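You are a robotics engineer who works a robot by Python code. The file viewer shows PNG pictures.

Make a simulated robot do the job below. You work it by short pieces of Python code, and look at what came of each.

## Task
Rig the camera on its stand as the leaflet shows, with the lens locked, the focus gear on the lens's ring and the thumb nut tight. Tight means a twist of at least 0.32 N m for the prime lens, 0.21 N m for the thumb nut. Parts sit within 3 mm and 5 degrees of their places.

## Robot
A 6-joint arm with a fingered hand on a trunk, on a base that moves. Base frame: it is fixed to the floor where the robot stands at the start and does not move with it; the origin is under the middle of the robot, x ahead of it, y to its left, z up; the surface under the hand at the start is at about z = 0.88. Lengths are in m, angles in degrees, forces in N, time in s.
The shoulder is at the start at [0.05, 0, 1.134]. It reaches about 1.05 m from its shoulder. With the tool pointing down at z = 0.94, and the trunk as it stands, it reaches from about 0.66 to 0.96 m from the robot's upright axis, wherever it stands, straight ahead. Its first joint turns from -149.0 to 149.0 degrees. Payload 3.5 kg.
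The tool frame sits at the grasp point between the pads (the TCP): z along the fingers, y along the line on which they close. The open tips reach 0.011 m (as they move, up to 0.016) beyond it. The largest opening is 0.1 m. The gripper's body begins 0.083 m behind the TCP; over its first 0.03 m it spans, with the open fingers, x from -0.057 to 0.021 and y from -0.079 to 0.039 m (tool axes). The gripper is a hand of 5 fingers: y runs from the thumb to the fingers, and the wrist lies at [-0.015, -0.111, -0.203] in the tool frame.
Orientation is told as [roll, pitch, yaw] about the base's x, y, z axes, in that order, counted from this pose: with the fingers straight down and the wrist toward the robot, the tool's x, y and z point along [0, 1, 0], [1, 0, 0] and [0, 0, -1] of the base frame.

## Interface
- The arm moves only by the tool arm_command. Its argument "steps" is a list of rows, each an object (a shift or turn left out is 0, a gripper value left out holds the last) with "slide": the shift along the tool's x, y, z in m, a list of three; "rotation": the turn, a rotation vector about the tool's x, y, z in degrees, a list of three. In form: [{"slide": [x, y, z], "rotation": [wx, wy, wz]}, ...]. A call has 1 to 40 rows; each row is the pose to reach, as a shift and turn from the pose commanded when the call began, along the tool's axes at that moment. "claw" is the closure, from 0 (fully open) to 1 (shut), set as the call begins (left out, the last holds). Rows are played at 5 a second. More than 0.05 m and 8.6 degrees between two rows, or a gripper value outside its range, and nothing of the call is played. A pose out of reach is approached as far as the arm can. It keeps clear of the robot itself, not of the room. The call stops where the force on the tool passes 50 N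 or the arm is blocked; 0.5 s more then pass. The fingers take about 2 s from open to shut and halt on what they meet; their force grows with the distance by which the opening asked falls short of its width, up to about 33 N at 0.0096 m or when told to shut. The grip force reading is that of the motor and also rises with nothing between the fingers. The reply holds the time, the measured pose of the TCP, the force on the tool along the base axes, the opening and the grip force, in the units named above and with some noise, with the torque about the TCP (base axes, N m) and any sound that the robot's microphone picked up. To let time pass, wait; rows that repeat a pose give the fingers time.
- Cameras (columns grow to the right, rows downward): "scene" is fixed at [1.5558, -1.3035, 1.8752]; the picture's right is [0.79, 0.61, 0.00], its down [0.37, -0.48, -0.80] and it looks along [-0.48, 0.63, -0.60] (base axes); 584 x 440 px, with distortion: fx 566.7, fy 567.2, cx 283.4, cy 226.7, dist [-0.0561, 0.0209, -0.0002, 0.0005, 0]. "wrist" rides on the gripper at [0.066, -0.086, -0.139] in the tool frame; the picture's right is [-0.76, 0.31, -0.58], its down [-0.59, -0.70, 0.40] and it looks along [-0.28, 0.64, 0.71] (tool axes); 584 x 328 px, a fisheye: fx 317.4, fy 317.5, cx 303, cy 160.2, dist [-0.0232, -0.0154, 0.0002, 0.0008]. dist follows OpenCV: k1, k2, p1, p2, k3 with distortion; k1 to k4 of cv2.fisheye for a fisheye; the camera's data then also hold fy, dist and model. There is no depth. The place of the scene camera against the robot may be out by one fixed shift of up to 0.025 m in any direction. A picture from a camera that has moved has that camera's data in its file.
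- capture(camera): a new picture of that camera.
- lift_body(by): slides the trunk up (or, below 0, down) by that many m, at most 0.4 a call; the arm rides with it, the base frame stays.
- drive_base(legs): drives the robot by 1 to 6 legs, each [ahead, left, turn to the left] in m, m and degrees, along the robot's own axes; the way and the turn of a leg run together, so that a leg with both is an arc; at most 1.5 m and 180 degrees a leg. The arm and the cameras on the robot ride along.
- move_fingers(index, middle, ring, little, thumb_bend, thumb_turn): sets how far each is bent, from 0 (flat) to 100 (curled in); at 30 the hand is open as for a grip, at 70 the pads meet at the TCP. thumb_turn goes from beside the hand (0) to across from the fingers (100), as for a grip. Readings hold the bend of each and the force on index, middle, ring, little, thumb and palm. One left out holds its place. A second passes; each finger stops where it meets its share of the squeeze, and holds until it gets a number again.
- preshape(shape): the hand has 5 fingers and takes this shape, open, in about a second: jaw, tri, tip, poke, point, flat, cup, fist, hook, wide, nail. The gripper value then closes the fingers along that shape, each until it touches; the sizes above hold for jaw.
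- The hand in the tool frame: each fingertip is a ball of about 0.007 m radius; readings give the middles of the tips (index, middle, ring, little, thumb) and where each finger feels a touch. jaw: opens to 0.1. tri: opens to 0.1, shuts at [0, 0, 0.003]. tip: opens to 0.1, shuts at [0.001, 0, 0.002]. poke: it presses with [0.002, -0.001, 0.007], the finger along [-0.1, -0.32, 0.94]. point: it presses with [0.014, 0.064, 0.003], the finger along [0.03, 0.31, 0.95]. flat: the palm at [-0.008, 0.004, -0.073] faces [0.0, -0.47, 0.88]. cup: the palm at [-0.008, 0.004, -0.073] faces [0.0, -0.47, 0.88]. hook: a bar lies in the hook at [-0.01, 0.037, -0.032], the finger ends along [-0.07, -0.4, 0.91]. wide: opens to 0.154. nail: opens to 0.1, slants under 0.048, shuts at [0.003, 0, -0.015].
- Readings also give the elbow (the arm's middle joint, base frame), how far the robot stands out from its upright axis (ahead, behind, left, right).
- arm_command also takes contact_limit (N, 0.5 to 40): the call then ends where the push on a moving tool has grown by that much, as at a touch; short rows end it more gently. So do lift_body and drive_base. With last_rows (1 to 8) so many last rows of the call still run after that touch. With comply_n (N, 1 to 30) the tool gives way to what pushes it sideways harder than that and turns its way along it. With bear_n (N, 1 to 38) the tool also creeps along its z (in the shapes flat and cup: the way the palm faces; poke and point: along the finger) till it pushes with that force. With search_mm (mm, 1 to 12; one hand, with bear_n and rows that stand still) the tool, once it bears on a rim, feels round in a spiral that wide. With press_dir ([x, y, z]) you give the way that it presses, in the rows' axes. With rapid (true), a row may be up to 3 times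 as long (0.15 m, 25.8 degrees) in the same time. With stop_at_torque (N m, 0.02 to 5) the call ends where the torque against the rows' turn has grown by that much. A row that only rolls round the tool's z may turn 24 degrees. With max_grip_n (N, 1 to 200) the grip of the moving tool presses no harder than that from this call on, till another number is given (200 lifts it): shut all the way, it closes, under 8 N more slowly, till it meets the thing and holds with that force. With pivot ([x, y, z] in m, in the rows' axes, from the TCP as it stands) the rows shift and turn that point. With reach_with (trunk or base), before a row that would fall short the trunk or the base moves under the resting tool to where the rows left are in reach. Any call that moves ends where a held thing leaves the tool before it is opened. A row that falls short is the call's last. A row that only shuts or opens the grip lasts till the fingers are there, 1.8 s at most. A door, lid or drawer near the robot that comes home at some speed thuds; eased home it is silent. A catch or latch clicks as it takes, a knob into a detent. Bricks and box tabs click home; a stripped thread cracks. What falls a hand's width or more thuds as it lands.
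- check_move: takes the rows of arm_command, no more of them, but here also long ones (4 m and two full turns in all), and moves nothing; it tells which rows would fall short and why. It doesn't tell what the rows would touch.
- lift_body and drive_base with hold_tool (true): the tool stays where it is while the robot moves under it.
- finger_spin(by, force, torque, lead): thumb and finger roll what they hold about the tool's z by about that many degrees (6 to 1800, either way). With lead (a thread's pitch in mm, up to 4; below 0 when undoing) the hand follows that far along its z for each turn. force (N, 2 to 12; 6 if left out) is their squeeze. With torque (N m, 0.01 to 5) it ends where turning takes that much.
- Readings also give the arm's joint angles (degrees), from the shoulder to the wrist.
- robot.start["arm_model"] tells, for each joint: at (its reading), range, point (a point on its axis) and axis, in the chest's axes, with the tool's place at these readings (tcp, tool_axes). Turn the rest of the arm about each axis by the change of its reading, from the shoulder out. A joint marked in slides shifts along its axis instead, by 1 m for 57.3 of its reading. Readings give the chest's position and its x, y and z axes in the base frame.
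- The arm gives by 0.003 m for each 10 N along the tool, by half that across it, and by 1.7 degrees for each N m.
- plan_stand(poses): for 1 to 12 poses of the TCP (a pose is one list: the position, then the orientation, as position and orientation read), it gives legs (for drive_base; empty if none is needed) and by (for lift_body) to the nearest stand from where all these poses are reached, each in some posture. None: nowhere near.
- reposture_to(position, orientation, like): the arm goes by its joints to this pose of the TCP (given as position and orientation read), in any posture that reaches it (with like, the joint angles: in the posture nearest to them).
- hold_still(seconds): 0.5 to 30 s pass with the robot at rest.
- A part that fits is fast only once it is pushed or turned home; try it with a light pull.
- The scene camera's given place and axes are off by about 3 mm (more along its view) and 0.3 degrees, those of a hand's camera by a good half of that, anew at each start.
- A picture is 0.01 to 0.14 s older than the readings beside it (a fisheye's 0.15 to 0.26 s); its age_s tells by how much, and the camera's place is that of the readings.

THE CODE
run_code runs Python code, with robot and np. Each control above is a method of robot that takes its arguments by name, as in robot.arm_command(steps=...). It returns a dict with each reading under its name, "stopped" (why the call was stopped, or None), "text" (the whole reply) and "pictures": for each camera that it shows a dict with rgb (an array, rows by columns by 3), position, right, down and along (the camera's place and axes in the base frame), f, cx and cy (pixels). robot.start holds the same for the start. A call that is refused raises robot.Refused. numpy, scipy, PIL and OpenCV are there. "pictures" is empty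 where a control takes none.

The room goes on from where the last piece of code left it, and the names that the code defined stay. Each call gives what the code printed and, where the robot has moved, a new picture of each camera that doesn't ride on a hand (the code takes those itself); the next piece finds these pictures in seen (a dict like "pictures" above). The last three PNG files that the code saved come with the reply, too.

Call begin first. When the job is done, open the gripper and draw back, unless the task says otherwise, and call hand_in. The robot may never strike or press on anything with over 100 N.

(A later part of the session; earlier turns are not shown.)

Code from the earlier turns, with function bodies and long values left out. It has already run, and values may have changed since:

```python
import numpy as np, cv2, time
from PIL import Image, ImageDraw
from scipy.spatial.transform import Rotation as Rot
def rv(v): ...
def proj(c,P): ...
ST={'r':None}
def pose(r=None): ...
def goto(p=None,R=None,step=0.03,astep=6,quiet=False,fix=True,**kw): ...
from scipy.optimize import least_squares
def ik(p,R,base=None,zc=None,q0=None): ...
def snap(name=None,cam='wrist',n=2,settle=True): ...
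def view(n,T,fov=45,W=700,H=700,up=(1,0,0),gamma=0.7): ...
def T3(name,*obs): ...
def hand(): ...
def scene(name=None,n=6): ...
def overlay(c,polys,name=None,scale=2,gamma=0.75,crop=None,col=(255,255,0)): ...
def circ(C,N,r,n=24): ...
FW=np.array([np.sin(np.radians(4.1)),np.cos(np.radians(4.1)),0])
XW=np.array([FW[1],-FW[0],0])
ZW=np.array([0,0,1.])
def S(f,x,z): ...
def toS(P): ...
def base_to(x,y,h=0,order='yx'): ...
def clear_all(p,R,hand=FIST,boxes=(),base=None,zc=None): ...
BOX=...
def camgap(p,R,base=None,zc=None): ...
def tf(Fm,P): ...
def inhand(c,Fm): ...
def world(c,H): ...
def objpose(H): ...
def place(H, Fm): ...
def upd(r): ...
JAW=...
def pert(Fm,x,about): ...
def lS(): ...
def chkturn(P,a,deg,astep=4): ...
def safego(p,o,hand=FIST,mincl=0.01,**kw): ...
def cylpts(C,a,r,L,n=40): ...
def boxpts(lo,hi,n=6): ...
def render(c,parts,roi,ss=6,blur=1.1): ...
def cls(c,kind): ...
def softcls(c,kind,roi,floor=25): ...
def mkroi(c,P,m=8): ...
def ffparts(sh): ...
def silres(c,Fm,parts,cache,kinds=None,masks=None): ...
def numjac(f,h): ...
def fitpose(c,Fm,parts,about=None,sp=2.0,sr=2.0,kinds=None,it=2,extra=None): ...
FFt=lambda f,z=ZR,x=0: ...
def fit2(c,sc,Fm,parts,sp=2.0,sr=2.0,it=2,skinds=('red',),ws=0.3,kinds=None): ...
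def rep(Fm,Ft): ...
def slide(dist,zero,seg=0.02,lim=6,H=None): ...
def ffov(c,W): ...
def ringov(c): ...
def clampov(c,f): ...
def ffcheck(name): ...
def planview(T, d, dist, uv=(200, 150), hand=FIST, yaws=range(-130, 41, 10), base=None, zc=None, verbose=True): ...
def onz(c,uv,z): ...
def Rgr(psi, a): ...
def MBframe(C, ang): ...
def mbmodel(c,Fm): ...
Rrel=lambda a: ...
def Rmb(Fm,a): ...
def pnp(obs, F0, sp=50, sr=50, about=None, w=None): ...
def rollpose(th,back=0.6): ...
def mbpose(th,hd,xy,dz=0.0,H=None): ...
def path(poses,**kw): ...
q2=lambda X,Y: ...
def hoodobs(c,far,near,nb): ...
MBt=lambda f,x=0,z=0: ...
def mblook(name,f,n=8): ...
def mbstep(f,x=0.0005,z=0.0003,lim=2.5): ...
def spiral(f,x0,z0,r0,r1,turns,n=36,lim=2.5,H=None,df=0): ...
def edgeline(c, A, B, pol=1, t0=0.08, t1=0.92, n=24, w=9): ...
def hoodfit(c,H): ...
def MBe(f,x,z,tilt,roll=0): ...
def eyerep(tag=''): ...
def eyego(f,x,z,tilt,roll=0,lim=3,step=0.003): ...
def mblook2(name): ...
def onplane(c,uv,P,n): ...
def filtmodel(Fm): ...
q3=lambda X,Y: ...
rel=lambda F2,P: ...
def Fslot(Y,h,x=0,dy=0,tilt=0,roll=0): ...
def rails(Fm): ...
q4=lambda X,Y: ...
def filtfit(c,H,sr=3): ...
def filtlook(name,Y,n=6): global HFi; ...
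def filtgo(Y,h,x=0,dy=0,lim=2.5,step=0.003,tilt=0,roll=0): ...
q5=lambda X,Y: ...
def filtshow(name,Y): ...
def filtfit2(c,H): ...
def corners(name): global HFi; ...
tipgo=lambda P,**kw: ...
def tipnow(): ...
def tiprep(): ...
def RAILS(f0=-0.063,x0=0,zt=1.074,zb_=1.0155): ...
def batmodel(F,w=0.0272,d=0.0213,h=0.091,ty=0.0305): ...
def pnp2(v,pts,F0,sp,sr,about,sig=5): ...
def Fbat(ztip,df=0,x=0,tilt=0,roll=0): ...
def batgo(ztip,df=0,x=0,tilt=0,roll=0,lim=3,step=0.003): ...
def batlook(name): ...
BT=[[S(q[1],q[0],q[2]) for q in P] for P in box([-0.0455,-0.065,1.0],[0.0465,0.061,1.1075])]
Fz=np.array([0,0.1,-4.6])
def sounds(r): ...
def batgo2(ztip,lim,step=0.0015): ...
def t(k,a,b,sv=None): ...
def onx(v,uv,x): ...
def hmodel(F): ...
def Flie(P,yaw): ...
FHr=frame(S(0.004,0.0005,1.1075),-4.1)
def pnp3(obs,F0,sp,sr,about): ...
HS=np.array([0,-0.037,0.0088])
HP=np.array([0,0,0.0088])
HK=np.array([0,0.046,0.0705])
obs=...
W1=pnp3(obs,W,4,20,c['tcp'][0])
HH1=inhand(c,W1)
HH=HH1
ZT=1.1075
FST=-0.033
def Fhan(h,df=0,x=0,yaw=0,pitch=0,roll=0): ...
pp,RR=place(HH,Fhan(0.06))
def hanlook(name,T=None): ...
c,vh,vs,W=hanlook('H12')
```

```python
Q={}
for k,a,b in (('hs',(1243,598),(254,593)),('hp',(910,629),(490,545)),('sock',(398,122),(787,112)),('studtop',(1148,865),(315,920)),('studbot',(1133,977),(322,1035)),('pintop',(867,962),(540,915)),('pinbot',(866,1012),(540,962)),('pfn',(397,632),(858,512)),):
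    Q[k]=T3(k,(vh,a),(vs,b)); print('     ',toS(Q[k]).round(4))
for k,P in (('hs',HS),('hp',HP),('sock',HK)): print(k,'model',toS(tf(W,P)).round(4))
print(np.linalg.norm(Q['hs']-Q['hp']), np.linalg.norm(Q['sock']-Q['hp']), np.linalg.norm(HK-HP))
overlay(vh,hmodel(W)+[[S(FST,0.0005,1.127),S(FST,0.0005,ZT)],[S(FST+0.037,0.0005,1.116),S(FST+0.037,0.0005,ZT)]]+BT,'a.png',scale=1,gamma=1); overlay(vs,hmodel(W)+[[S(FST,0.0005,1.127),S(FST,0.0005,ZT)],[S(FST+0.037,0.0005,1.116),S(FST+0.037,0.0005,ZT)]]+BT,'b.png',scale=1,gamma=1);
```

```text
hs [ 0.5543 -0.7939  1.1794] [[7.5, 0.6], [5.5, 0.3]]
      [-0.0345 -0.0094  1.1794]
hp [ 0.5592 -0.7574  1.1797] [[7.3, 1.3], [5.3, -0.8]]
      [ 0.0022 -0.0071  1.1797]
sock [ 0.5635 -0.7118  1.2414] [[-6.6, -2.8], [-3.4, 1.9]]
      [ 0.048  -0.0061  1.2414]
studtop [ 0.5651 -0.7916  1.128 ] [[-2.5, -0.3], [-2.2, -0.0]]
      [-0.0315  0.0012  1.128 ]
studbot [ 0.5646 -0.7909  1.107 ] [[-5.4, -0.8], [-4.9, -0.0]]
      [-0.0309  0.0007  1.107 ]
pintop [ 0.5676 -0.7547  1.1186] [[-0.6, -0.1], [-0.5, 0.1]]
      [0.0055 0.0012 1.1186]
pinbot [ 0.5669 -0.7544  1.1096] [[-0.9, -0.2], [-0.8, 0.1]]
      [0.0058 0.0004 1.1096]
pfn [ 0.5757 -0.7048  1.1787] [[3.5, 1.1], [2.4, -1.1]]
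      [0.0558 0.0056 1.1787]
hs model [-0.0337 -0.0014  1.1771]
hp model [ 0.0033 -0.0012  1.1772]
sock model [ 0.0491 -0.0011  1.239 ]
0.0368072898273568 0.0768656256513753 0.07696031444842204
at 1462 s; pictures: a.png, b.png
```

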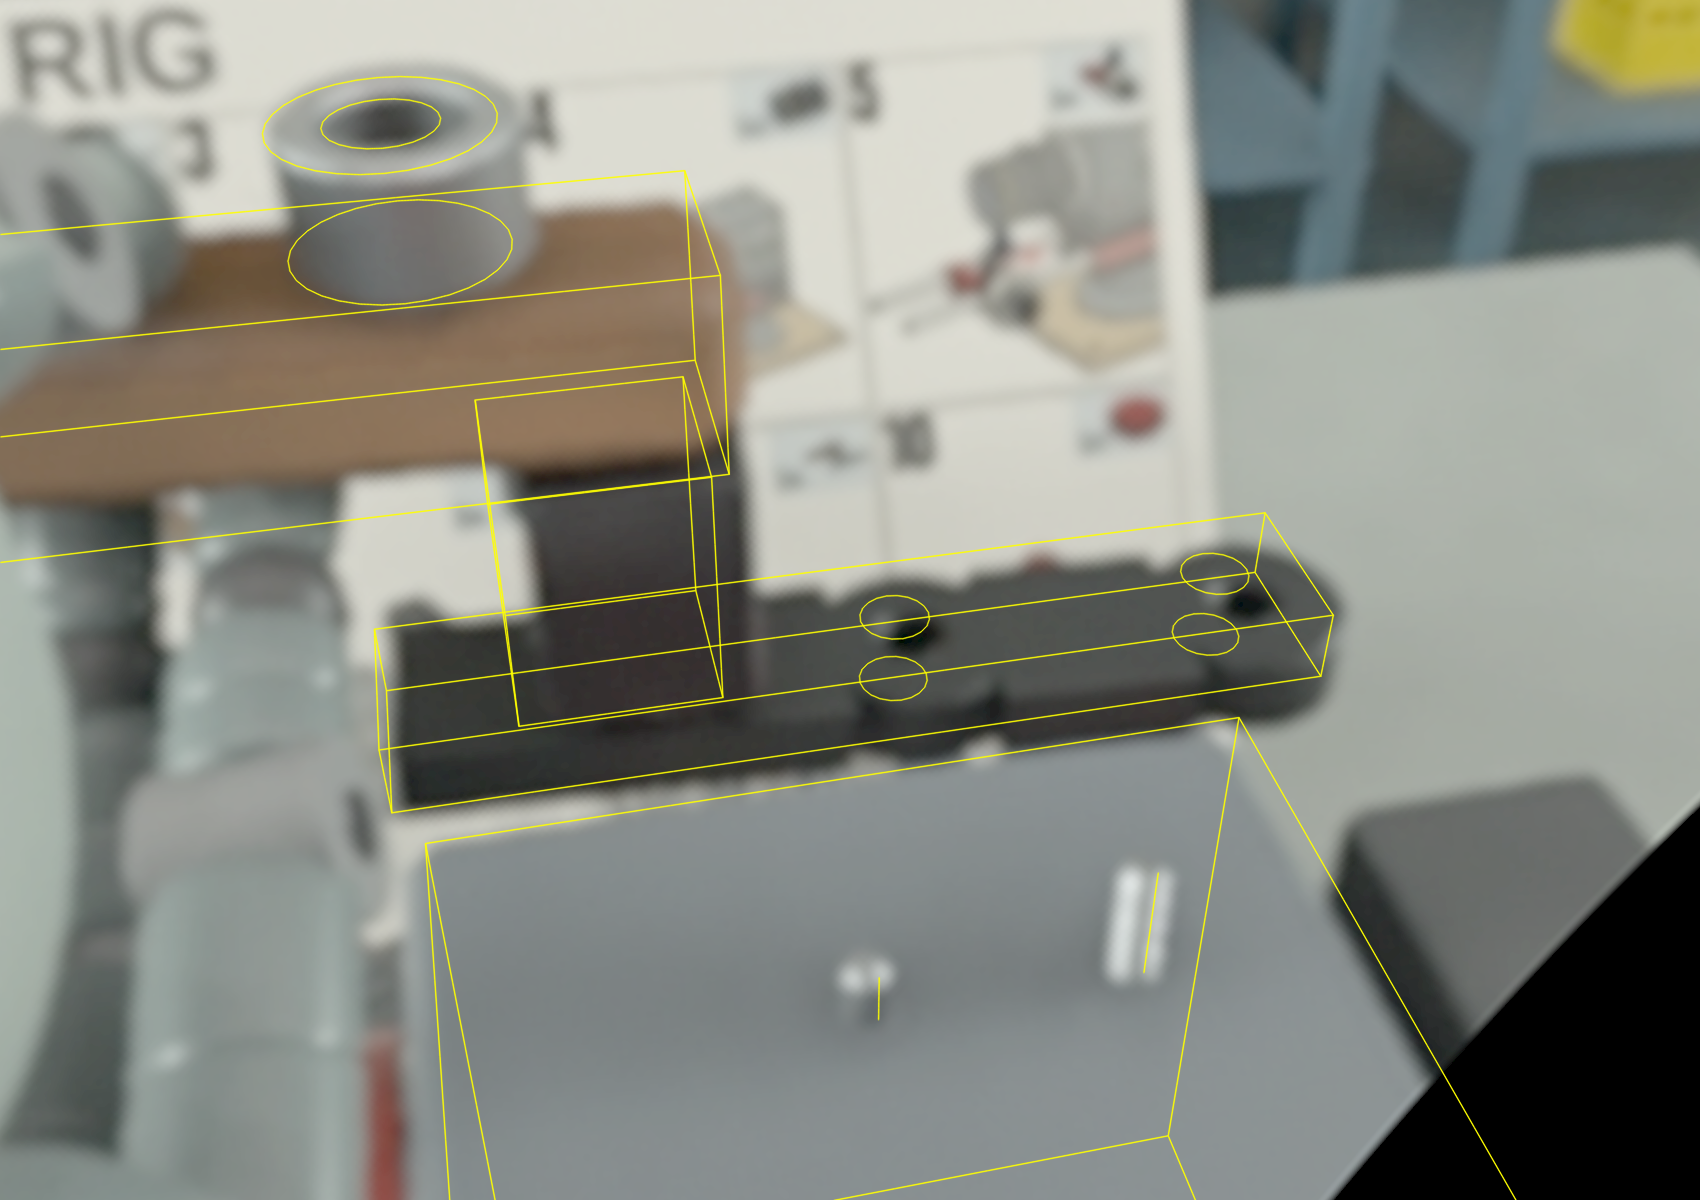

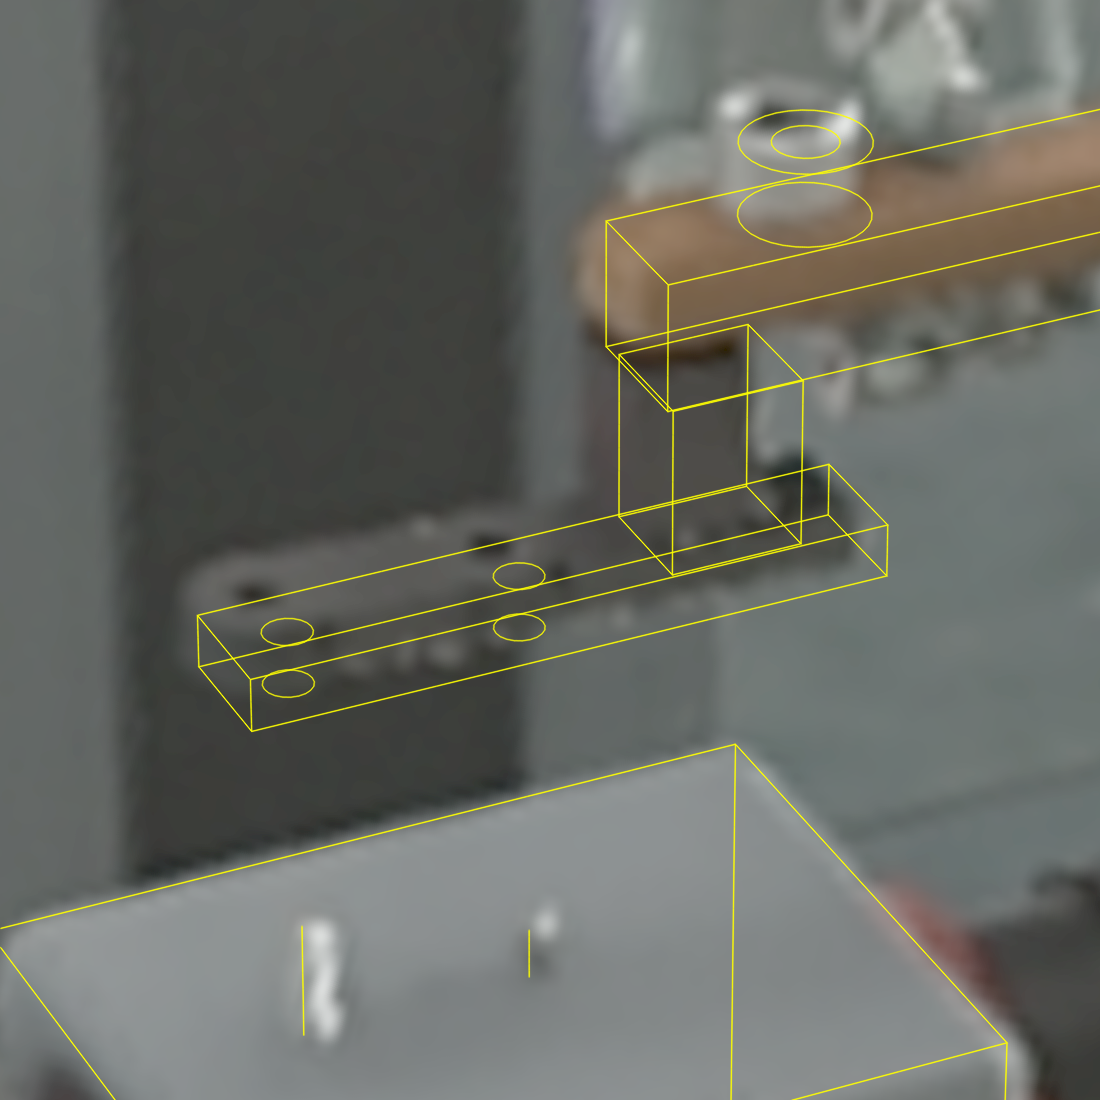

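```python
obs=[(vh,(1243,598),HS,4),(vh,(910,629),HP,4),(vh,(398,122),HK,5),(vh,(400,762),[-0.0103,0.0555,0.0088],8),(vh,(405,810),[-0.0103,0.0555,0],8),(vh,(397,632),[0.0103,0.0555,0.0088],8),
     (vs,(254,593),HS,4),(vs,(490,545),HP,4),(vs,(787,112),HK,4)]
W1=pnp3(obs,W,10,20,c['tcp'][0]); print(Rot.from_matrix(FHr[1].T@W1[1]).as_rotvec(degrees=True))
HH=inhand(c,W1); FST=-0.0313
def hango(h,df=0,x=0,yaw=0,pitch=0,roll=0,lim=2.5,step=0.003):
    pp,RR=place(HH,Fhan(h,df,x+0.0005,yaw,pitch,roll)); r=goto(pp,RR,step=step,astep=2,contact_limit=lim,quiet=True); st=r['stopped']
    r=upd(robot.hold_still(seconds=0.5)); W=objpose(HH); dF=np.array(r['mean force'])-Fz; d=np.array([dF@FW,dF@XW,dF[2]]); T_=np.array(r['torque'])
    print('hole(f,x,z)',toS(tf(W,[0,-0.037,0])).round(4),'dF(f,x,z)',d.round(2),'T(f,x,z)',np.round([T_@FW,T_@XW,T_[2]],2),'STOP' if st else ''); return d,st
Fz=np.array(upd(robot.hold_still(seconds=2))['mean force']); print(Fz)
hango(0.045,step=0.005); hango(0.027)
c,vh,vs,W=hanlook('H13',S(0,0,1.14))
Image.fromarray(overlay(vh,hmodel(W)[-7:],scale=1,gamma=1)).save('c.png')
```

```text
pnp [-3.5  -0.62  2.06 -0.12 -1.24 -2.61] res/sig [ 2.1 -0.6  2.   0.6 -1.  -0.2 -1.9 -0.5 -0.9  1.3 -1.2 -1.   1.3  0.8  1.2  0.3 -1.   0.7]
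[ 0.1269 -1.3263 -2.8346]
[-0.14  0.01 -1.39]
hole(f,x,z) [-0.0284  0.0023  1.1524] dF(f,x,z) [0.15 0.42 0.03] T(f,x,z) [ 0.03  0.04 -0.01] 
hole(f,x,z) [-0.033   0.0006  1.1357] dF(f,x,z) [0.24 0.01 0.05] T(f,x,z) [-0.01  0.04 -0.03]
at 1469 s; pictures: scene, a.png, b.png, c.png
```

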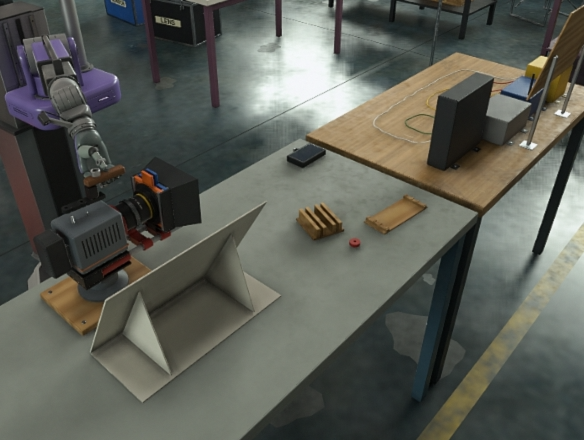

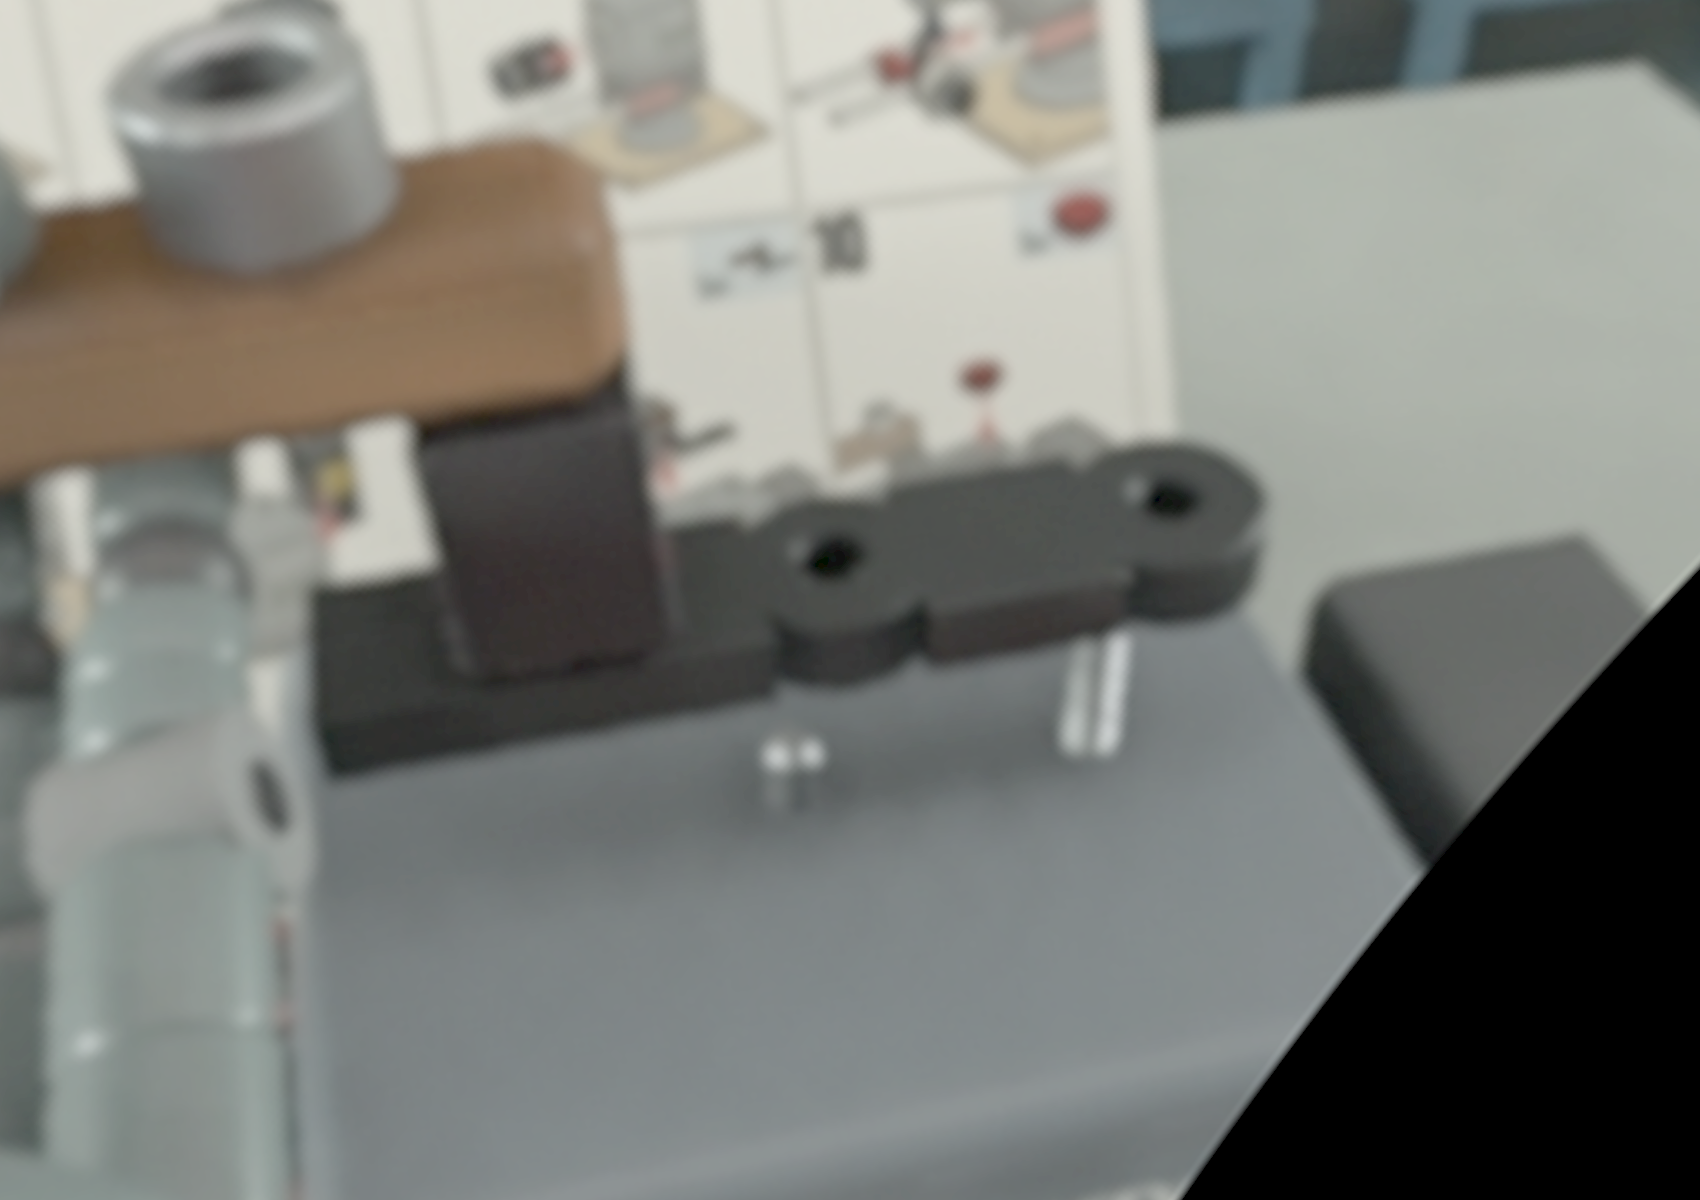

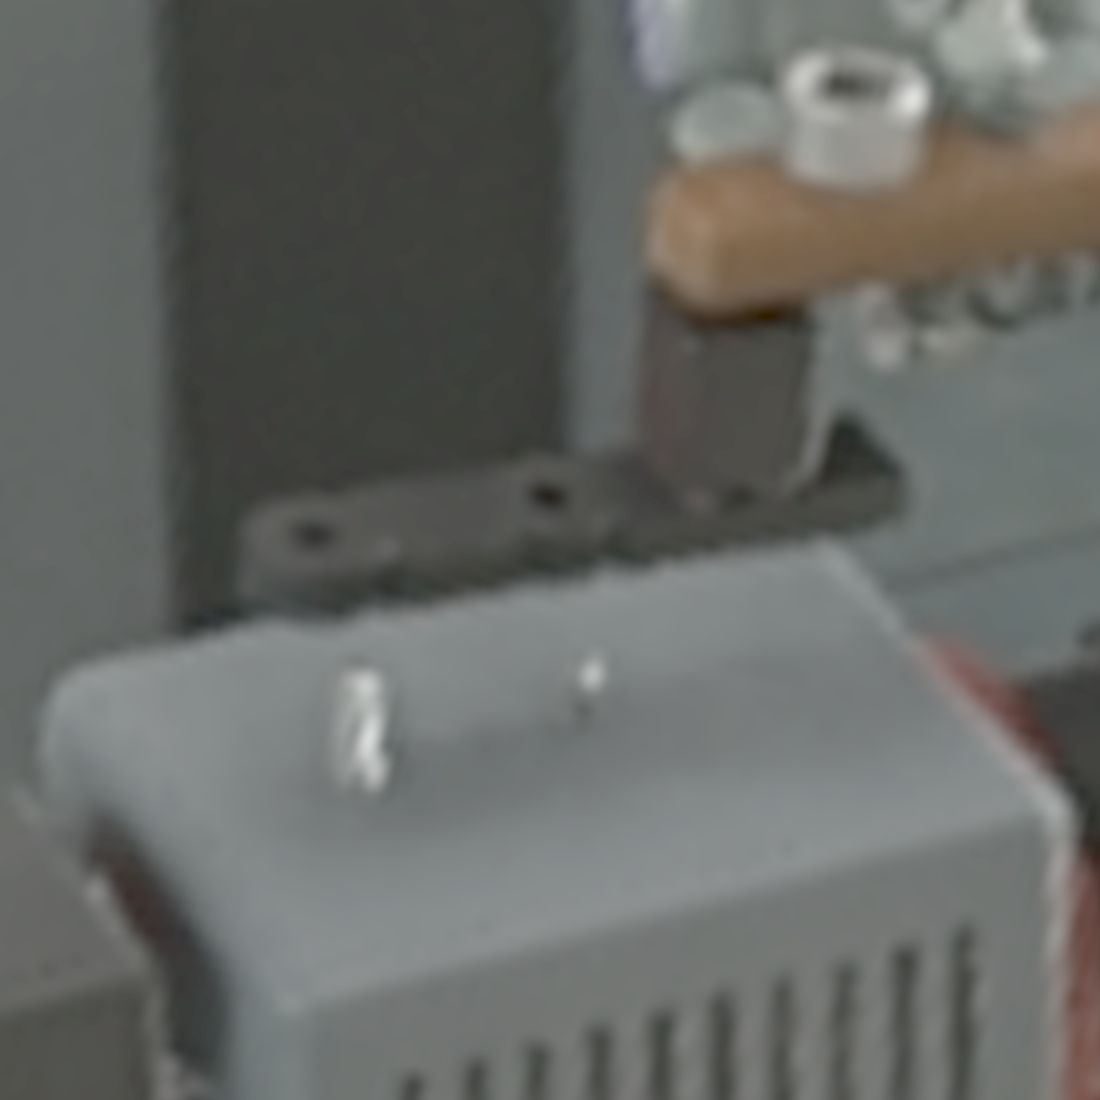

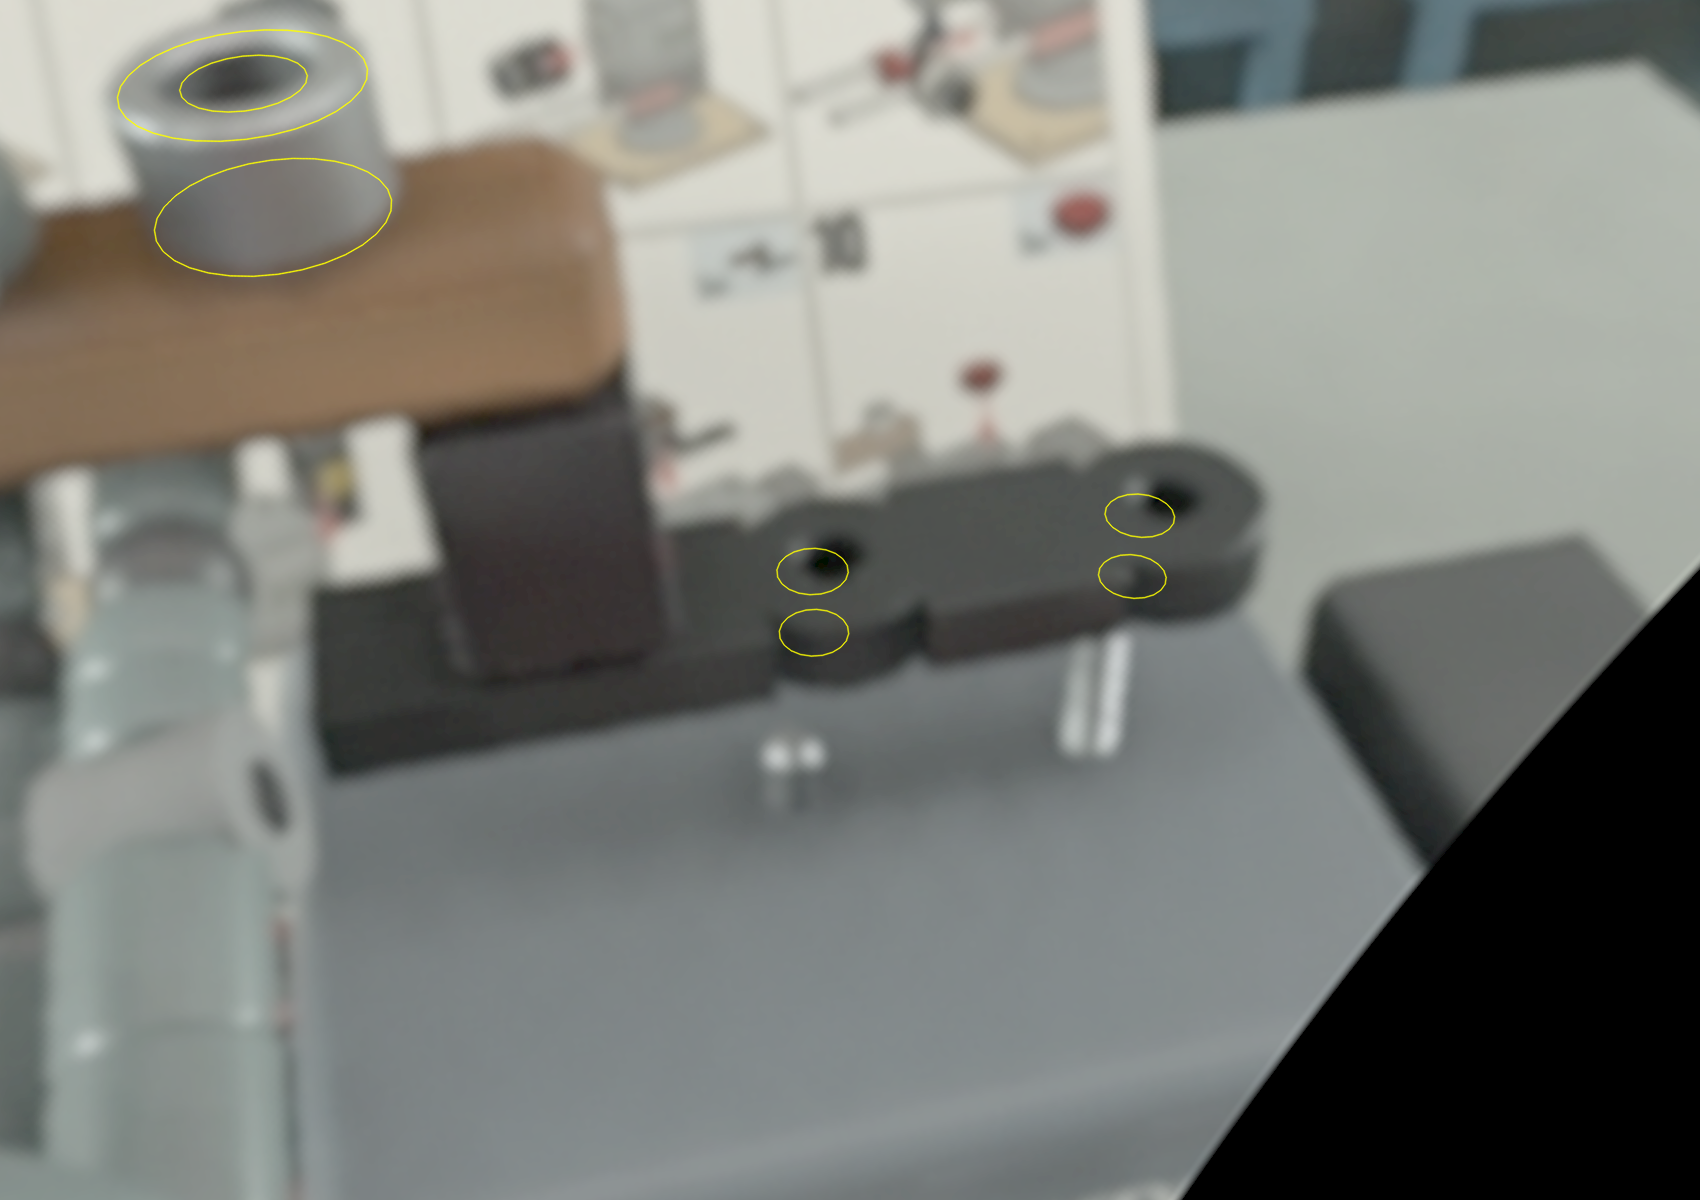

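```python
def trih(L):
    Q={}
    for k,a,b in L:
        import io,contextlib
        with contextlib.redirect_stdout(io.StringIO()) as o_: Q[k]=T3(k,(vh,a),(vs,b))
        print(k,(toS(Q[k])*1000).round(1),o_.getvalue().split(']',1)[1].strip())
    return Q
def frame3(Q):
    A_=np.array([HS,HP,HK]); B_=np.array([Q['hs'],Q['hp'],Q['sock']]); w=np.array([2,1.5,1.])
    ca=np.average(A_,0,w); cb=np.average(B_,0,w); R=Rot.align_vectors(B_-cb,A_-ca,weights=w)[0].as_matrix(); F=(cb-R@ca,R)
    print('rot',Rot.from_matrix(FHr[1].T@R).as_rotvec(degrees=True).round(1),'stud hole underside',(toS(tf(F,[0,-0.037,0]))*1000).round(1),'pin hole',(toS(F[0])*1000).round(1)); return F
Q=trih((('hs',(1166,493),(313,533)),('hp',(829,552),(548,493)),('sock',(237,76),(857,85)),('studbot',(1090,748),(365,788)),('pintop',(794,740),(588,665)),('pinbot',(794,800),(588,710))))
W1=frame3(Q); hand()
```

```text
hs [ -35.3   -3.5 1150.2] [[11.6, 0.8], [8.3, 0.3]]
hp [   1.7   -2.  1148.5] [[9.3, 1.5], [6.5, -1.0]]
sock [  50.1   -0.6 1207.2] [[4.2, 1.6], [1.9, -1.2]]
studbot [ -31.1    1.7 1107.1] [[-0.1, -0.0], [-0.0, -0.0]]
pintop [   6.1    1.2 1118.6] [[2.0, 0.3], [1.6, -0.2]]
pinbot [   6.5    0.1 1109.7] [[1.6, 0.3], [1.3, -0.2]]
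rot [-2.8 -0.5 -2.3] stud hole underside [ -35.8   -3.4 1141.3] pin hole [   1.1   -1.9 1139.5]
bend [65.0, 67.0, 69.0, 70.0, 63.0, 100.0] ff [19.0, 5.7, 3.2, 0.1, 26.5, 0.0] tips [[0.0067, 0.0129, 0.0034], [-0.0125, 0.0123, 0.0026], [-0.0275, 0.0097, -0.0009], [-0.0419, 0.0089, -0.012], [-0.0004, -0.0164, 0.0031]] {'touch': [[0.008, 0.0093, 0.0033], [-0.0112, 0.0072, 0.0034], [-0.0268, 0.0059, -0.0012], None, [-0.0004, -0.0124, 0.0031]]}
at 1469 s; pictures: none, as the robot has not moved
```

```python
HH=inhand(c,W1); FST=-0.0312
hango(0.030); hango(0.0235,step=0.002)
c,vh,vs,W=hanlook('H14',S(0,0,1.14))
Image.fromarray(overlay(vh,hmodel(W)[-7:]+[circ(S(FST,0.001,z),ZW,0.003,16) for z in (1.1075,1.128)],scale=1,gamma=1)).save('a.png')
```

```text
hole(f,x,z) [-0.031   0.0017  1.1372] dF(f,x,z) [-0.2   0.37 -0.16] T(f,x,z) [ 0.03  0.03 -0.02] 
hole(f,x,z) [-0.0321  0.0015  1.1308] dF(f,x,z) [-0.58  0.08  0.1 ] T(f,x,z) [-0.02  0.01  0.  ]
at 1472 s; pictures: scene, b.png, a.png
```

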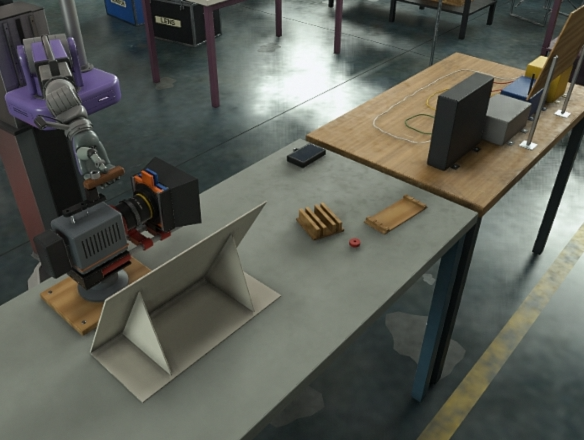

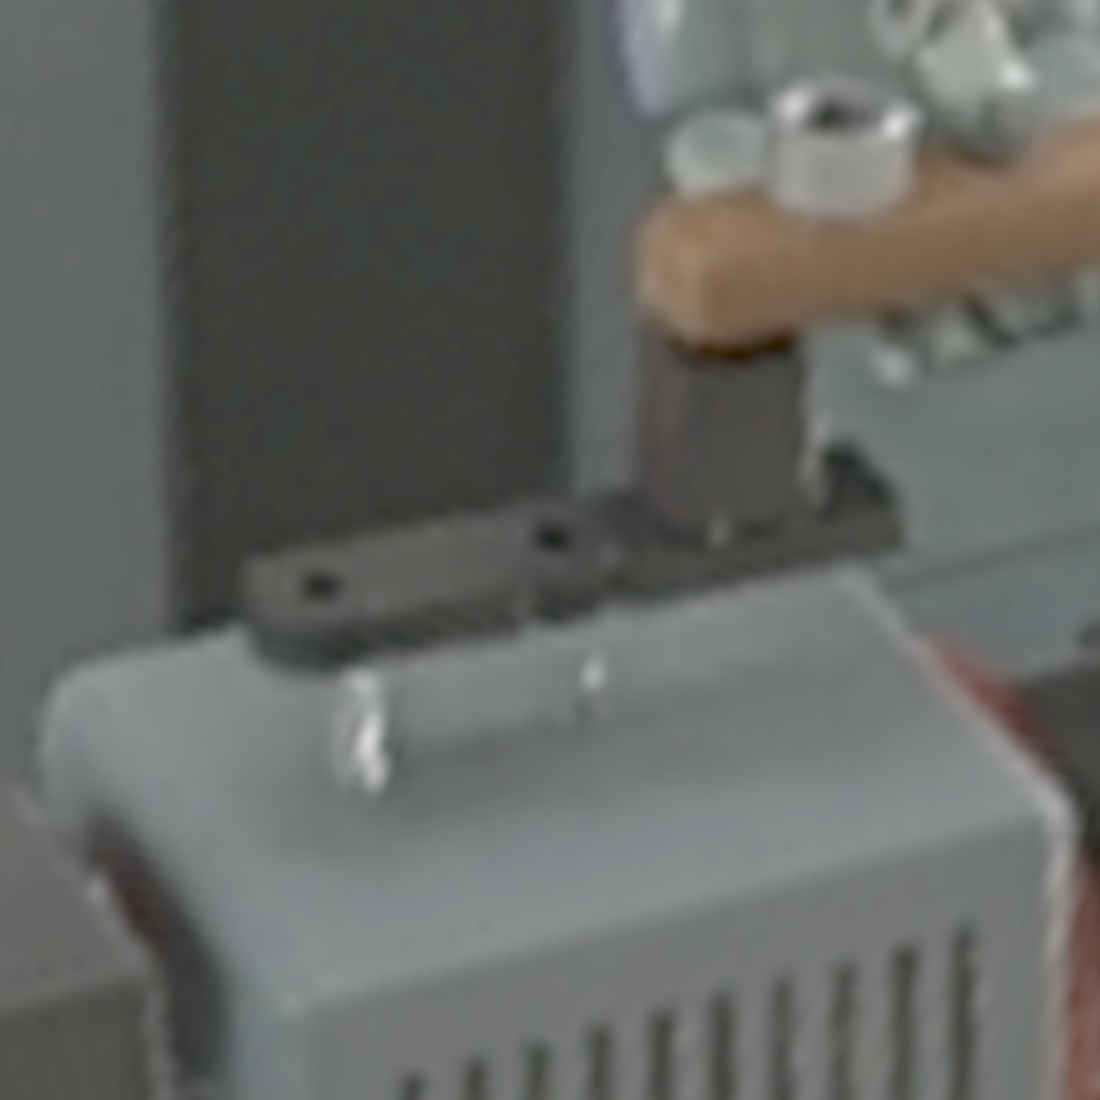

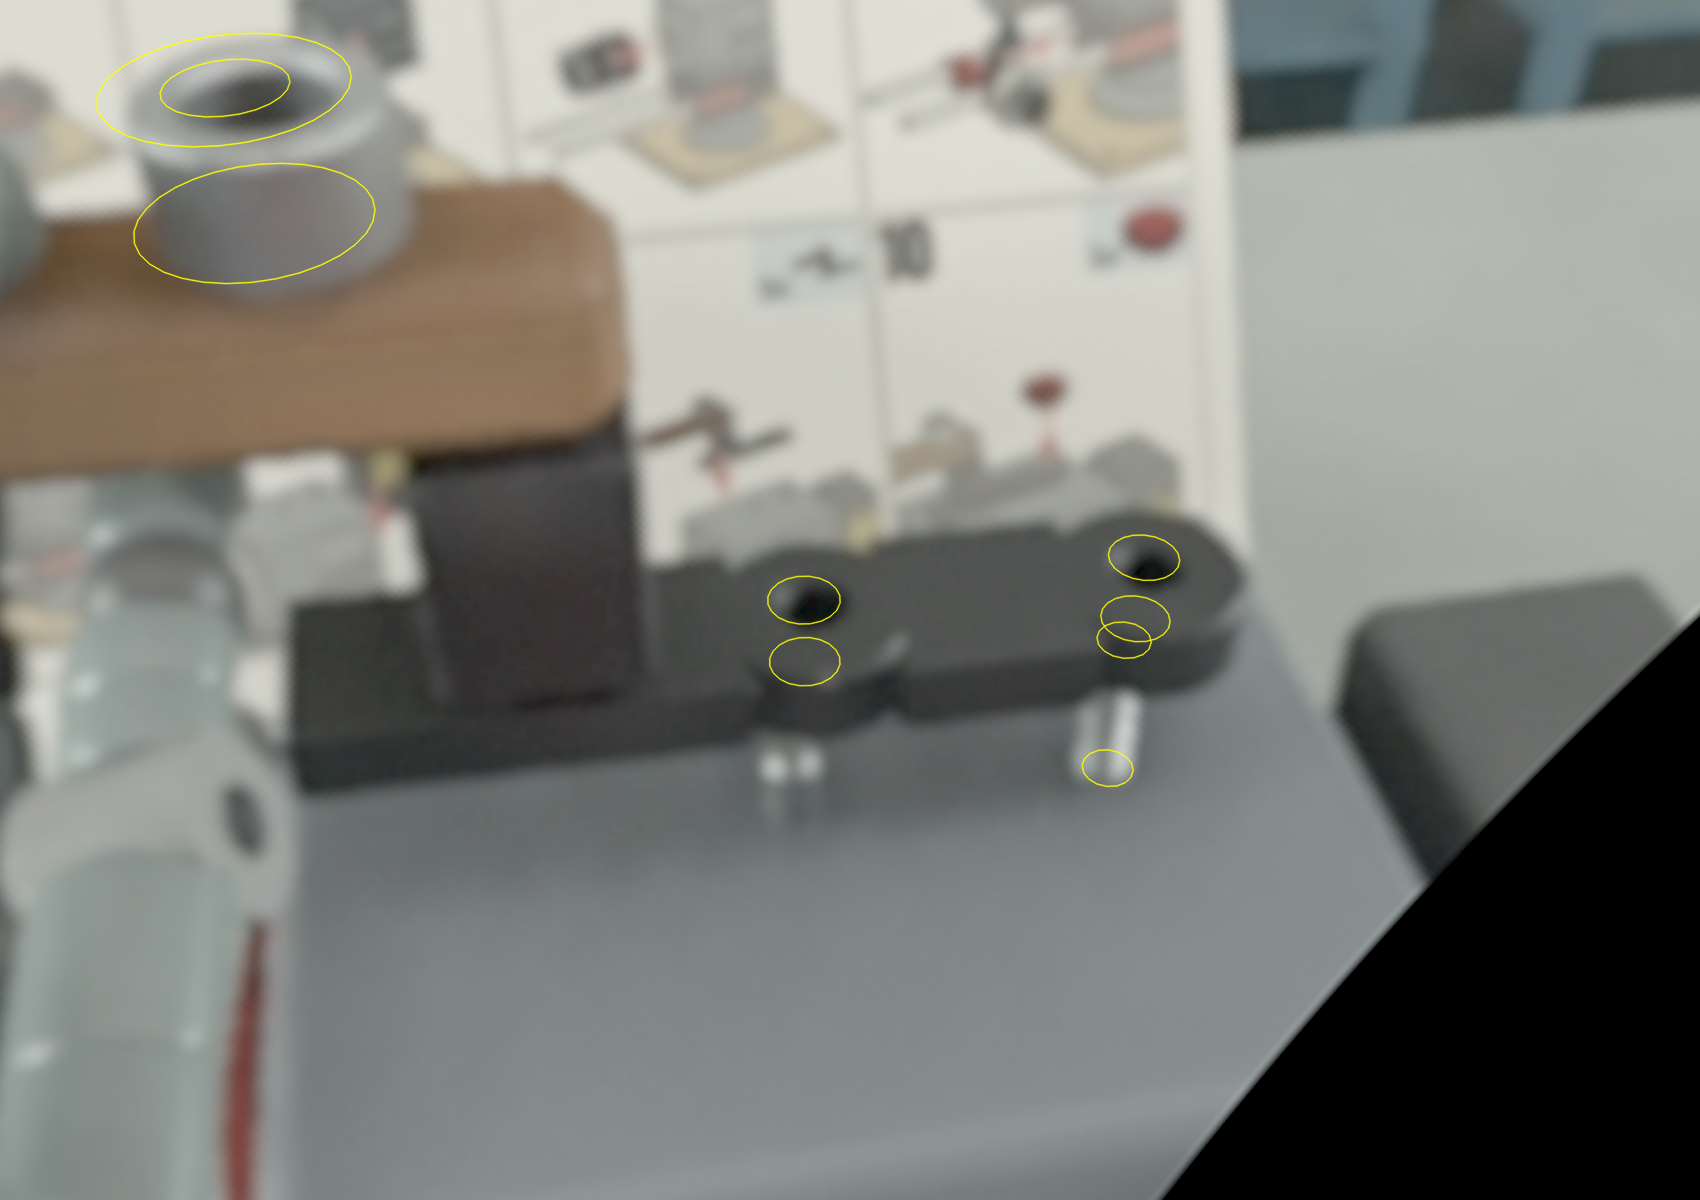

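```python
Q=trih((('hs',(1146,563),(321,583)),('hp',(808,600),(551,537)),('sock',(256,100),(845,113)),('studbot',(1104,772),(365,788)),('pintop',(792,752),(588,665))))
W1=frame3(Q)
hango(0.028)
r=upd(robot.arm_command(steps=[{}]*4,max_grip_n=18)); hand()
def tvc(c):
    p,R=c['tcp']; T=p+R@tf(HH1,[0,-0.005,0.02]); return view(c,T,fov=48,W=850,H=500,up=R@HH1[1][:,2],gamma=0.5)['rgb']
ims=[tvc(snap(None,n=3))]
for h in (0.031,0.028,0.031):
    hango(h); ims.append(tvc(snap(None,n=3))); hand()
Image.fromarray(np.vstack([np.hstack(ims[:2]),np.hstack(ims[2:])])).save('a.png')
g=[cv2.cvtColor(i,cv2.COLOR_RGB2GRAY) for i in ims]; Image.fromarray(np.dstack([g[1],g[2],g[3]])).resize((1700,1000)).save('b.png')
```

```text
hs [ -33.4   -2.8 1141.5] [[20.5, 2.8], [14.6, -0.3]]
hp [   2.8   -1.4 1141.1] [[17.1, 3.7], [11.9, -2.5]]
sock [  48.2   -1.7 1202. ] [[-4.9, -2.1], [-2.2, 1.5]]
studbot [ -30.9    1.1 1106.7] [[-0.5, -0.1], [-0.4, 0.0]]
pintop [   6.3    0.4 1118. ] [[1.2, 0.3], [0.9, -0.2]]
rot [-0.1 -1.9 -2.2] stud hole underside [ -34.    -2.5 1132.3] pin hole [   2.9   -1.1 1132.3]
hole(f,x,z) [-0.0319 -0.0007  1.1314] dF(f,x,z) [-1.13  0.37  0.26] T(f,x,z) [-0.02  0.02 -0.01] STOP
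bend [66.0, 66.0, 68.0, 70.0, 63.0, 100.0] ff [9.7, 4.7, 4.1, 0.3, 17.5, 0.1] tips [[0.0046, 0.0125, 0.0027], [-0.0099, 0.0118, 0.0032], [-0.0257, 0.0117, 0.0], [-0.0419, 0.0089, -0.012], [-0.0008, -0.0171, 0.003]] {'touch': [[0.0061, 0.0083, 0.0042], [-0.0103, 0.0067, 0.0025], [-0.0263, 0.0057, -0.001], [-0.0417, 0.0053, -0.0067], [-0.0013, -0.0116, 0.0028]]}
hole(f,x,z) [-0.0284  0.0016  1.1384] dF(f,x,z) [ 0.22 -0.16  0.02] T(f,x,z) [-0.01  0.04 -0.01] 
bend [65.0, 66.0, 68.0, 70.0, 63.0, 100.0] ff [9.7, 4.6, 3.7, 0.3, 17.0, 0.0] tips [[0.0067, 0.0125, 0.0027], [-0.0099, 0.0118, 0.0032], [-0.0257, 0.0117, 0.0], [-0.0419, 0.0089, -0.012], [0.0001, -0.0178, 0.0036]] {'touch': [[0.0056, 0.0082, 0.003], [-0.0101, 0.007, 0.003], [-0.0256, 0.0065, -0.0009], None, [-0.0004, -0.0119, 0.0034]]}
hole(f,x,z) [-0.0317  0.0004  1.1369] dF(f,x,z) [ 0.14  0.12 -0.19] T(f,x,z) [0.01 0.06 0.  ] 
bend [65.0, 66.0, 69.0, 70.0, 63.0, 100.0] ff [10.3, 4.7, 2.8, 0.4, 16.8, 0.1] tips [[0.0067, 0.0125, 0.0027], [-0.0099, 0.0118, 0.0032], [-0.0269, 0.0107, -0.0015], [-0.0419, 0.0089, -0.012], [0.0001, -0.0178, 0.0036]] {'touch': [[0.0061, 0.0092, 0.0026], [-0.0103, 0.007, 0.0031], [-0.0267, 0.0062, -0.001], None, [0.0007, -0.0123, 0.0032]]}
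hole(f,x,z) [-0.0301  0.0009  1.1379] dF(f,x,z) [0.2  0.31 0.19] T(f,x,z) [ 0.01  0.08 -0.04] 
bend [65.0, 66.0, 69.0, 70.0, 63.0, 100.0] ff [10.2, 4.8, 3.0, 0.3, 16.7, 0.0] tips [[0.0067, 0.0125, 0.0027], [-0.0099, 0.0118, 0.0032], [-0.0269, 0.0107, -0.0015], [-0.0419, 0.0089, -0.012], [0.0001, -0.0178, 0.0036]] {'touch': [[0.0063, 0.0089, 0.0034], [-0.0103, 0.0068, 0.0029], [-0.0275, 0.0063, -0.0033], None, [0.0002, -0.012, 0.0026]]}
at 1481 s; pictures: scene, a.png, b.png
```

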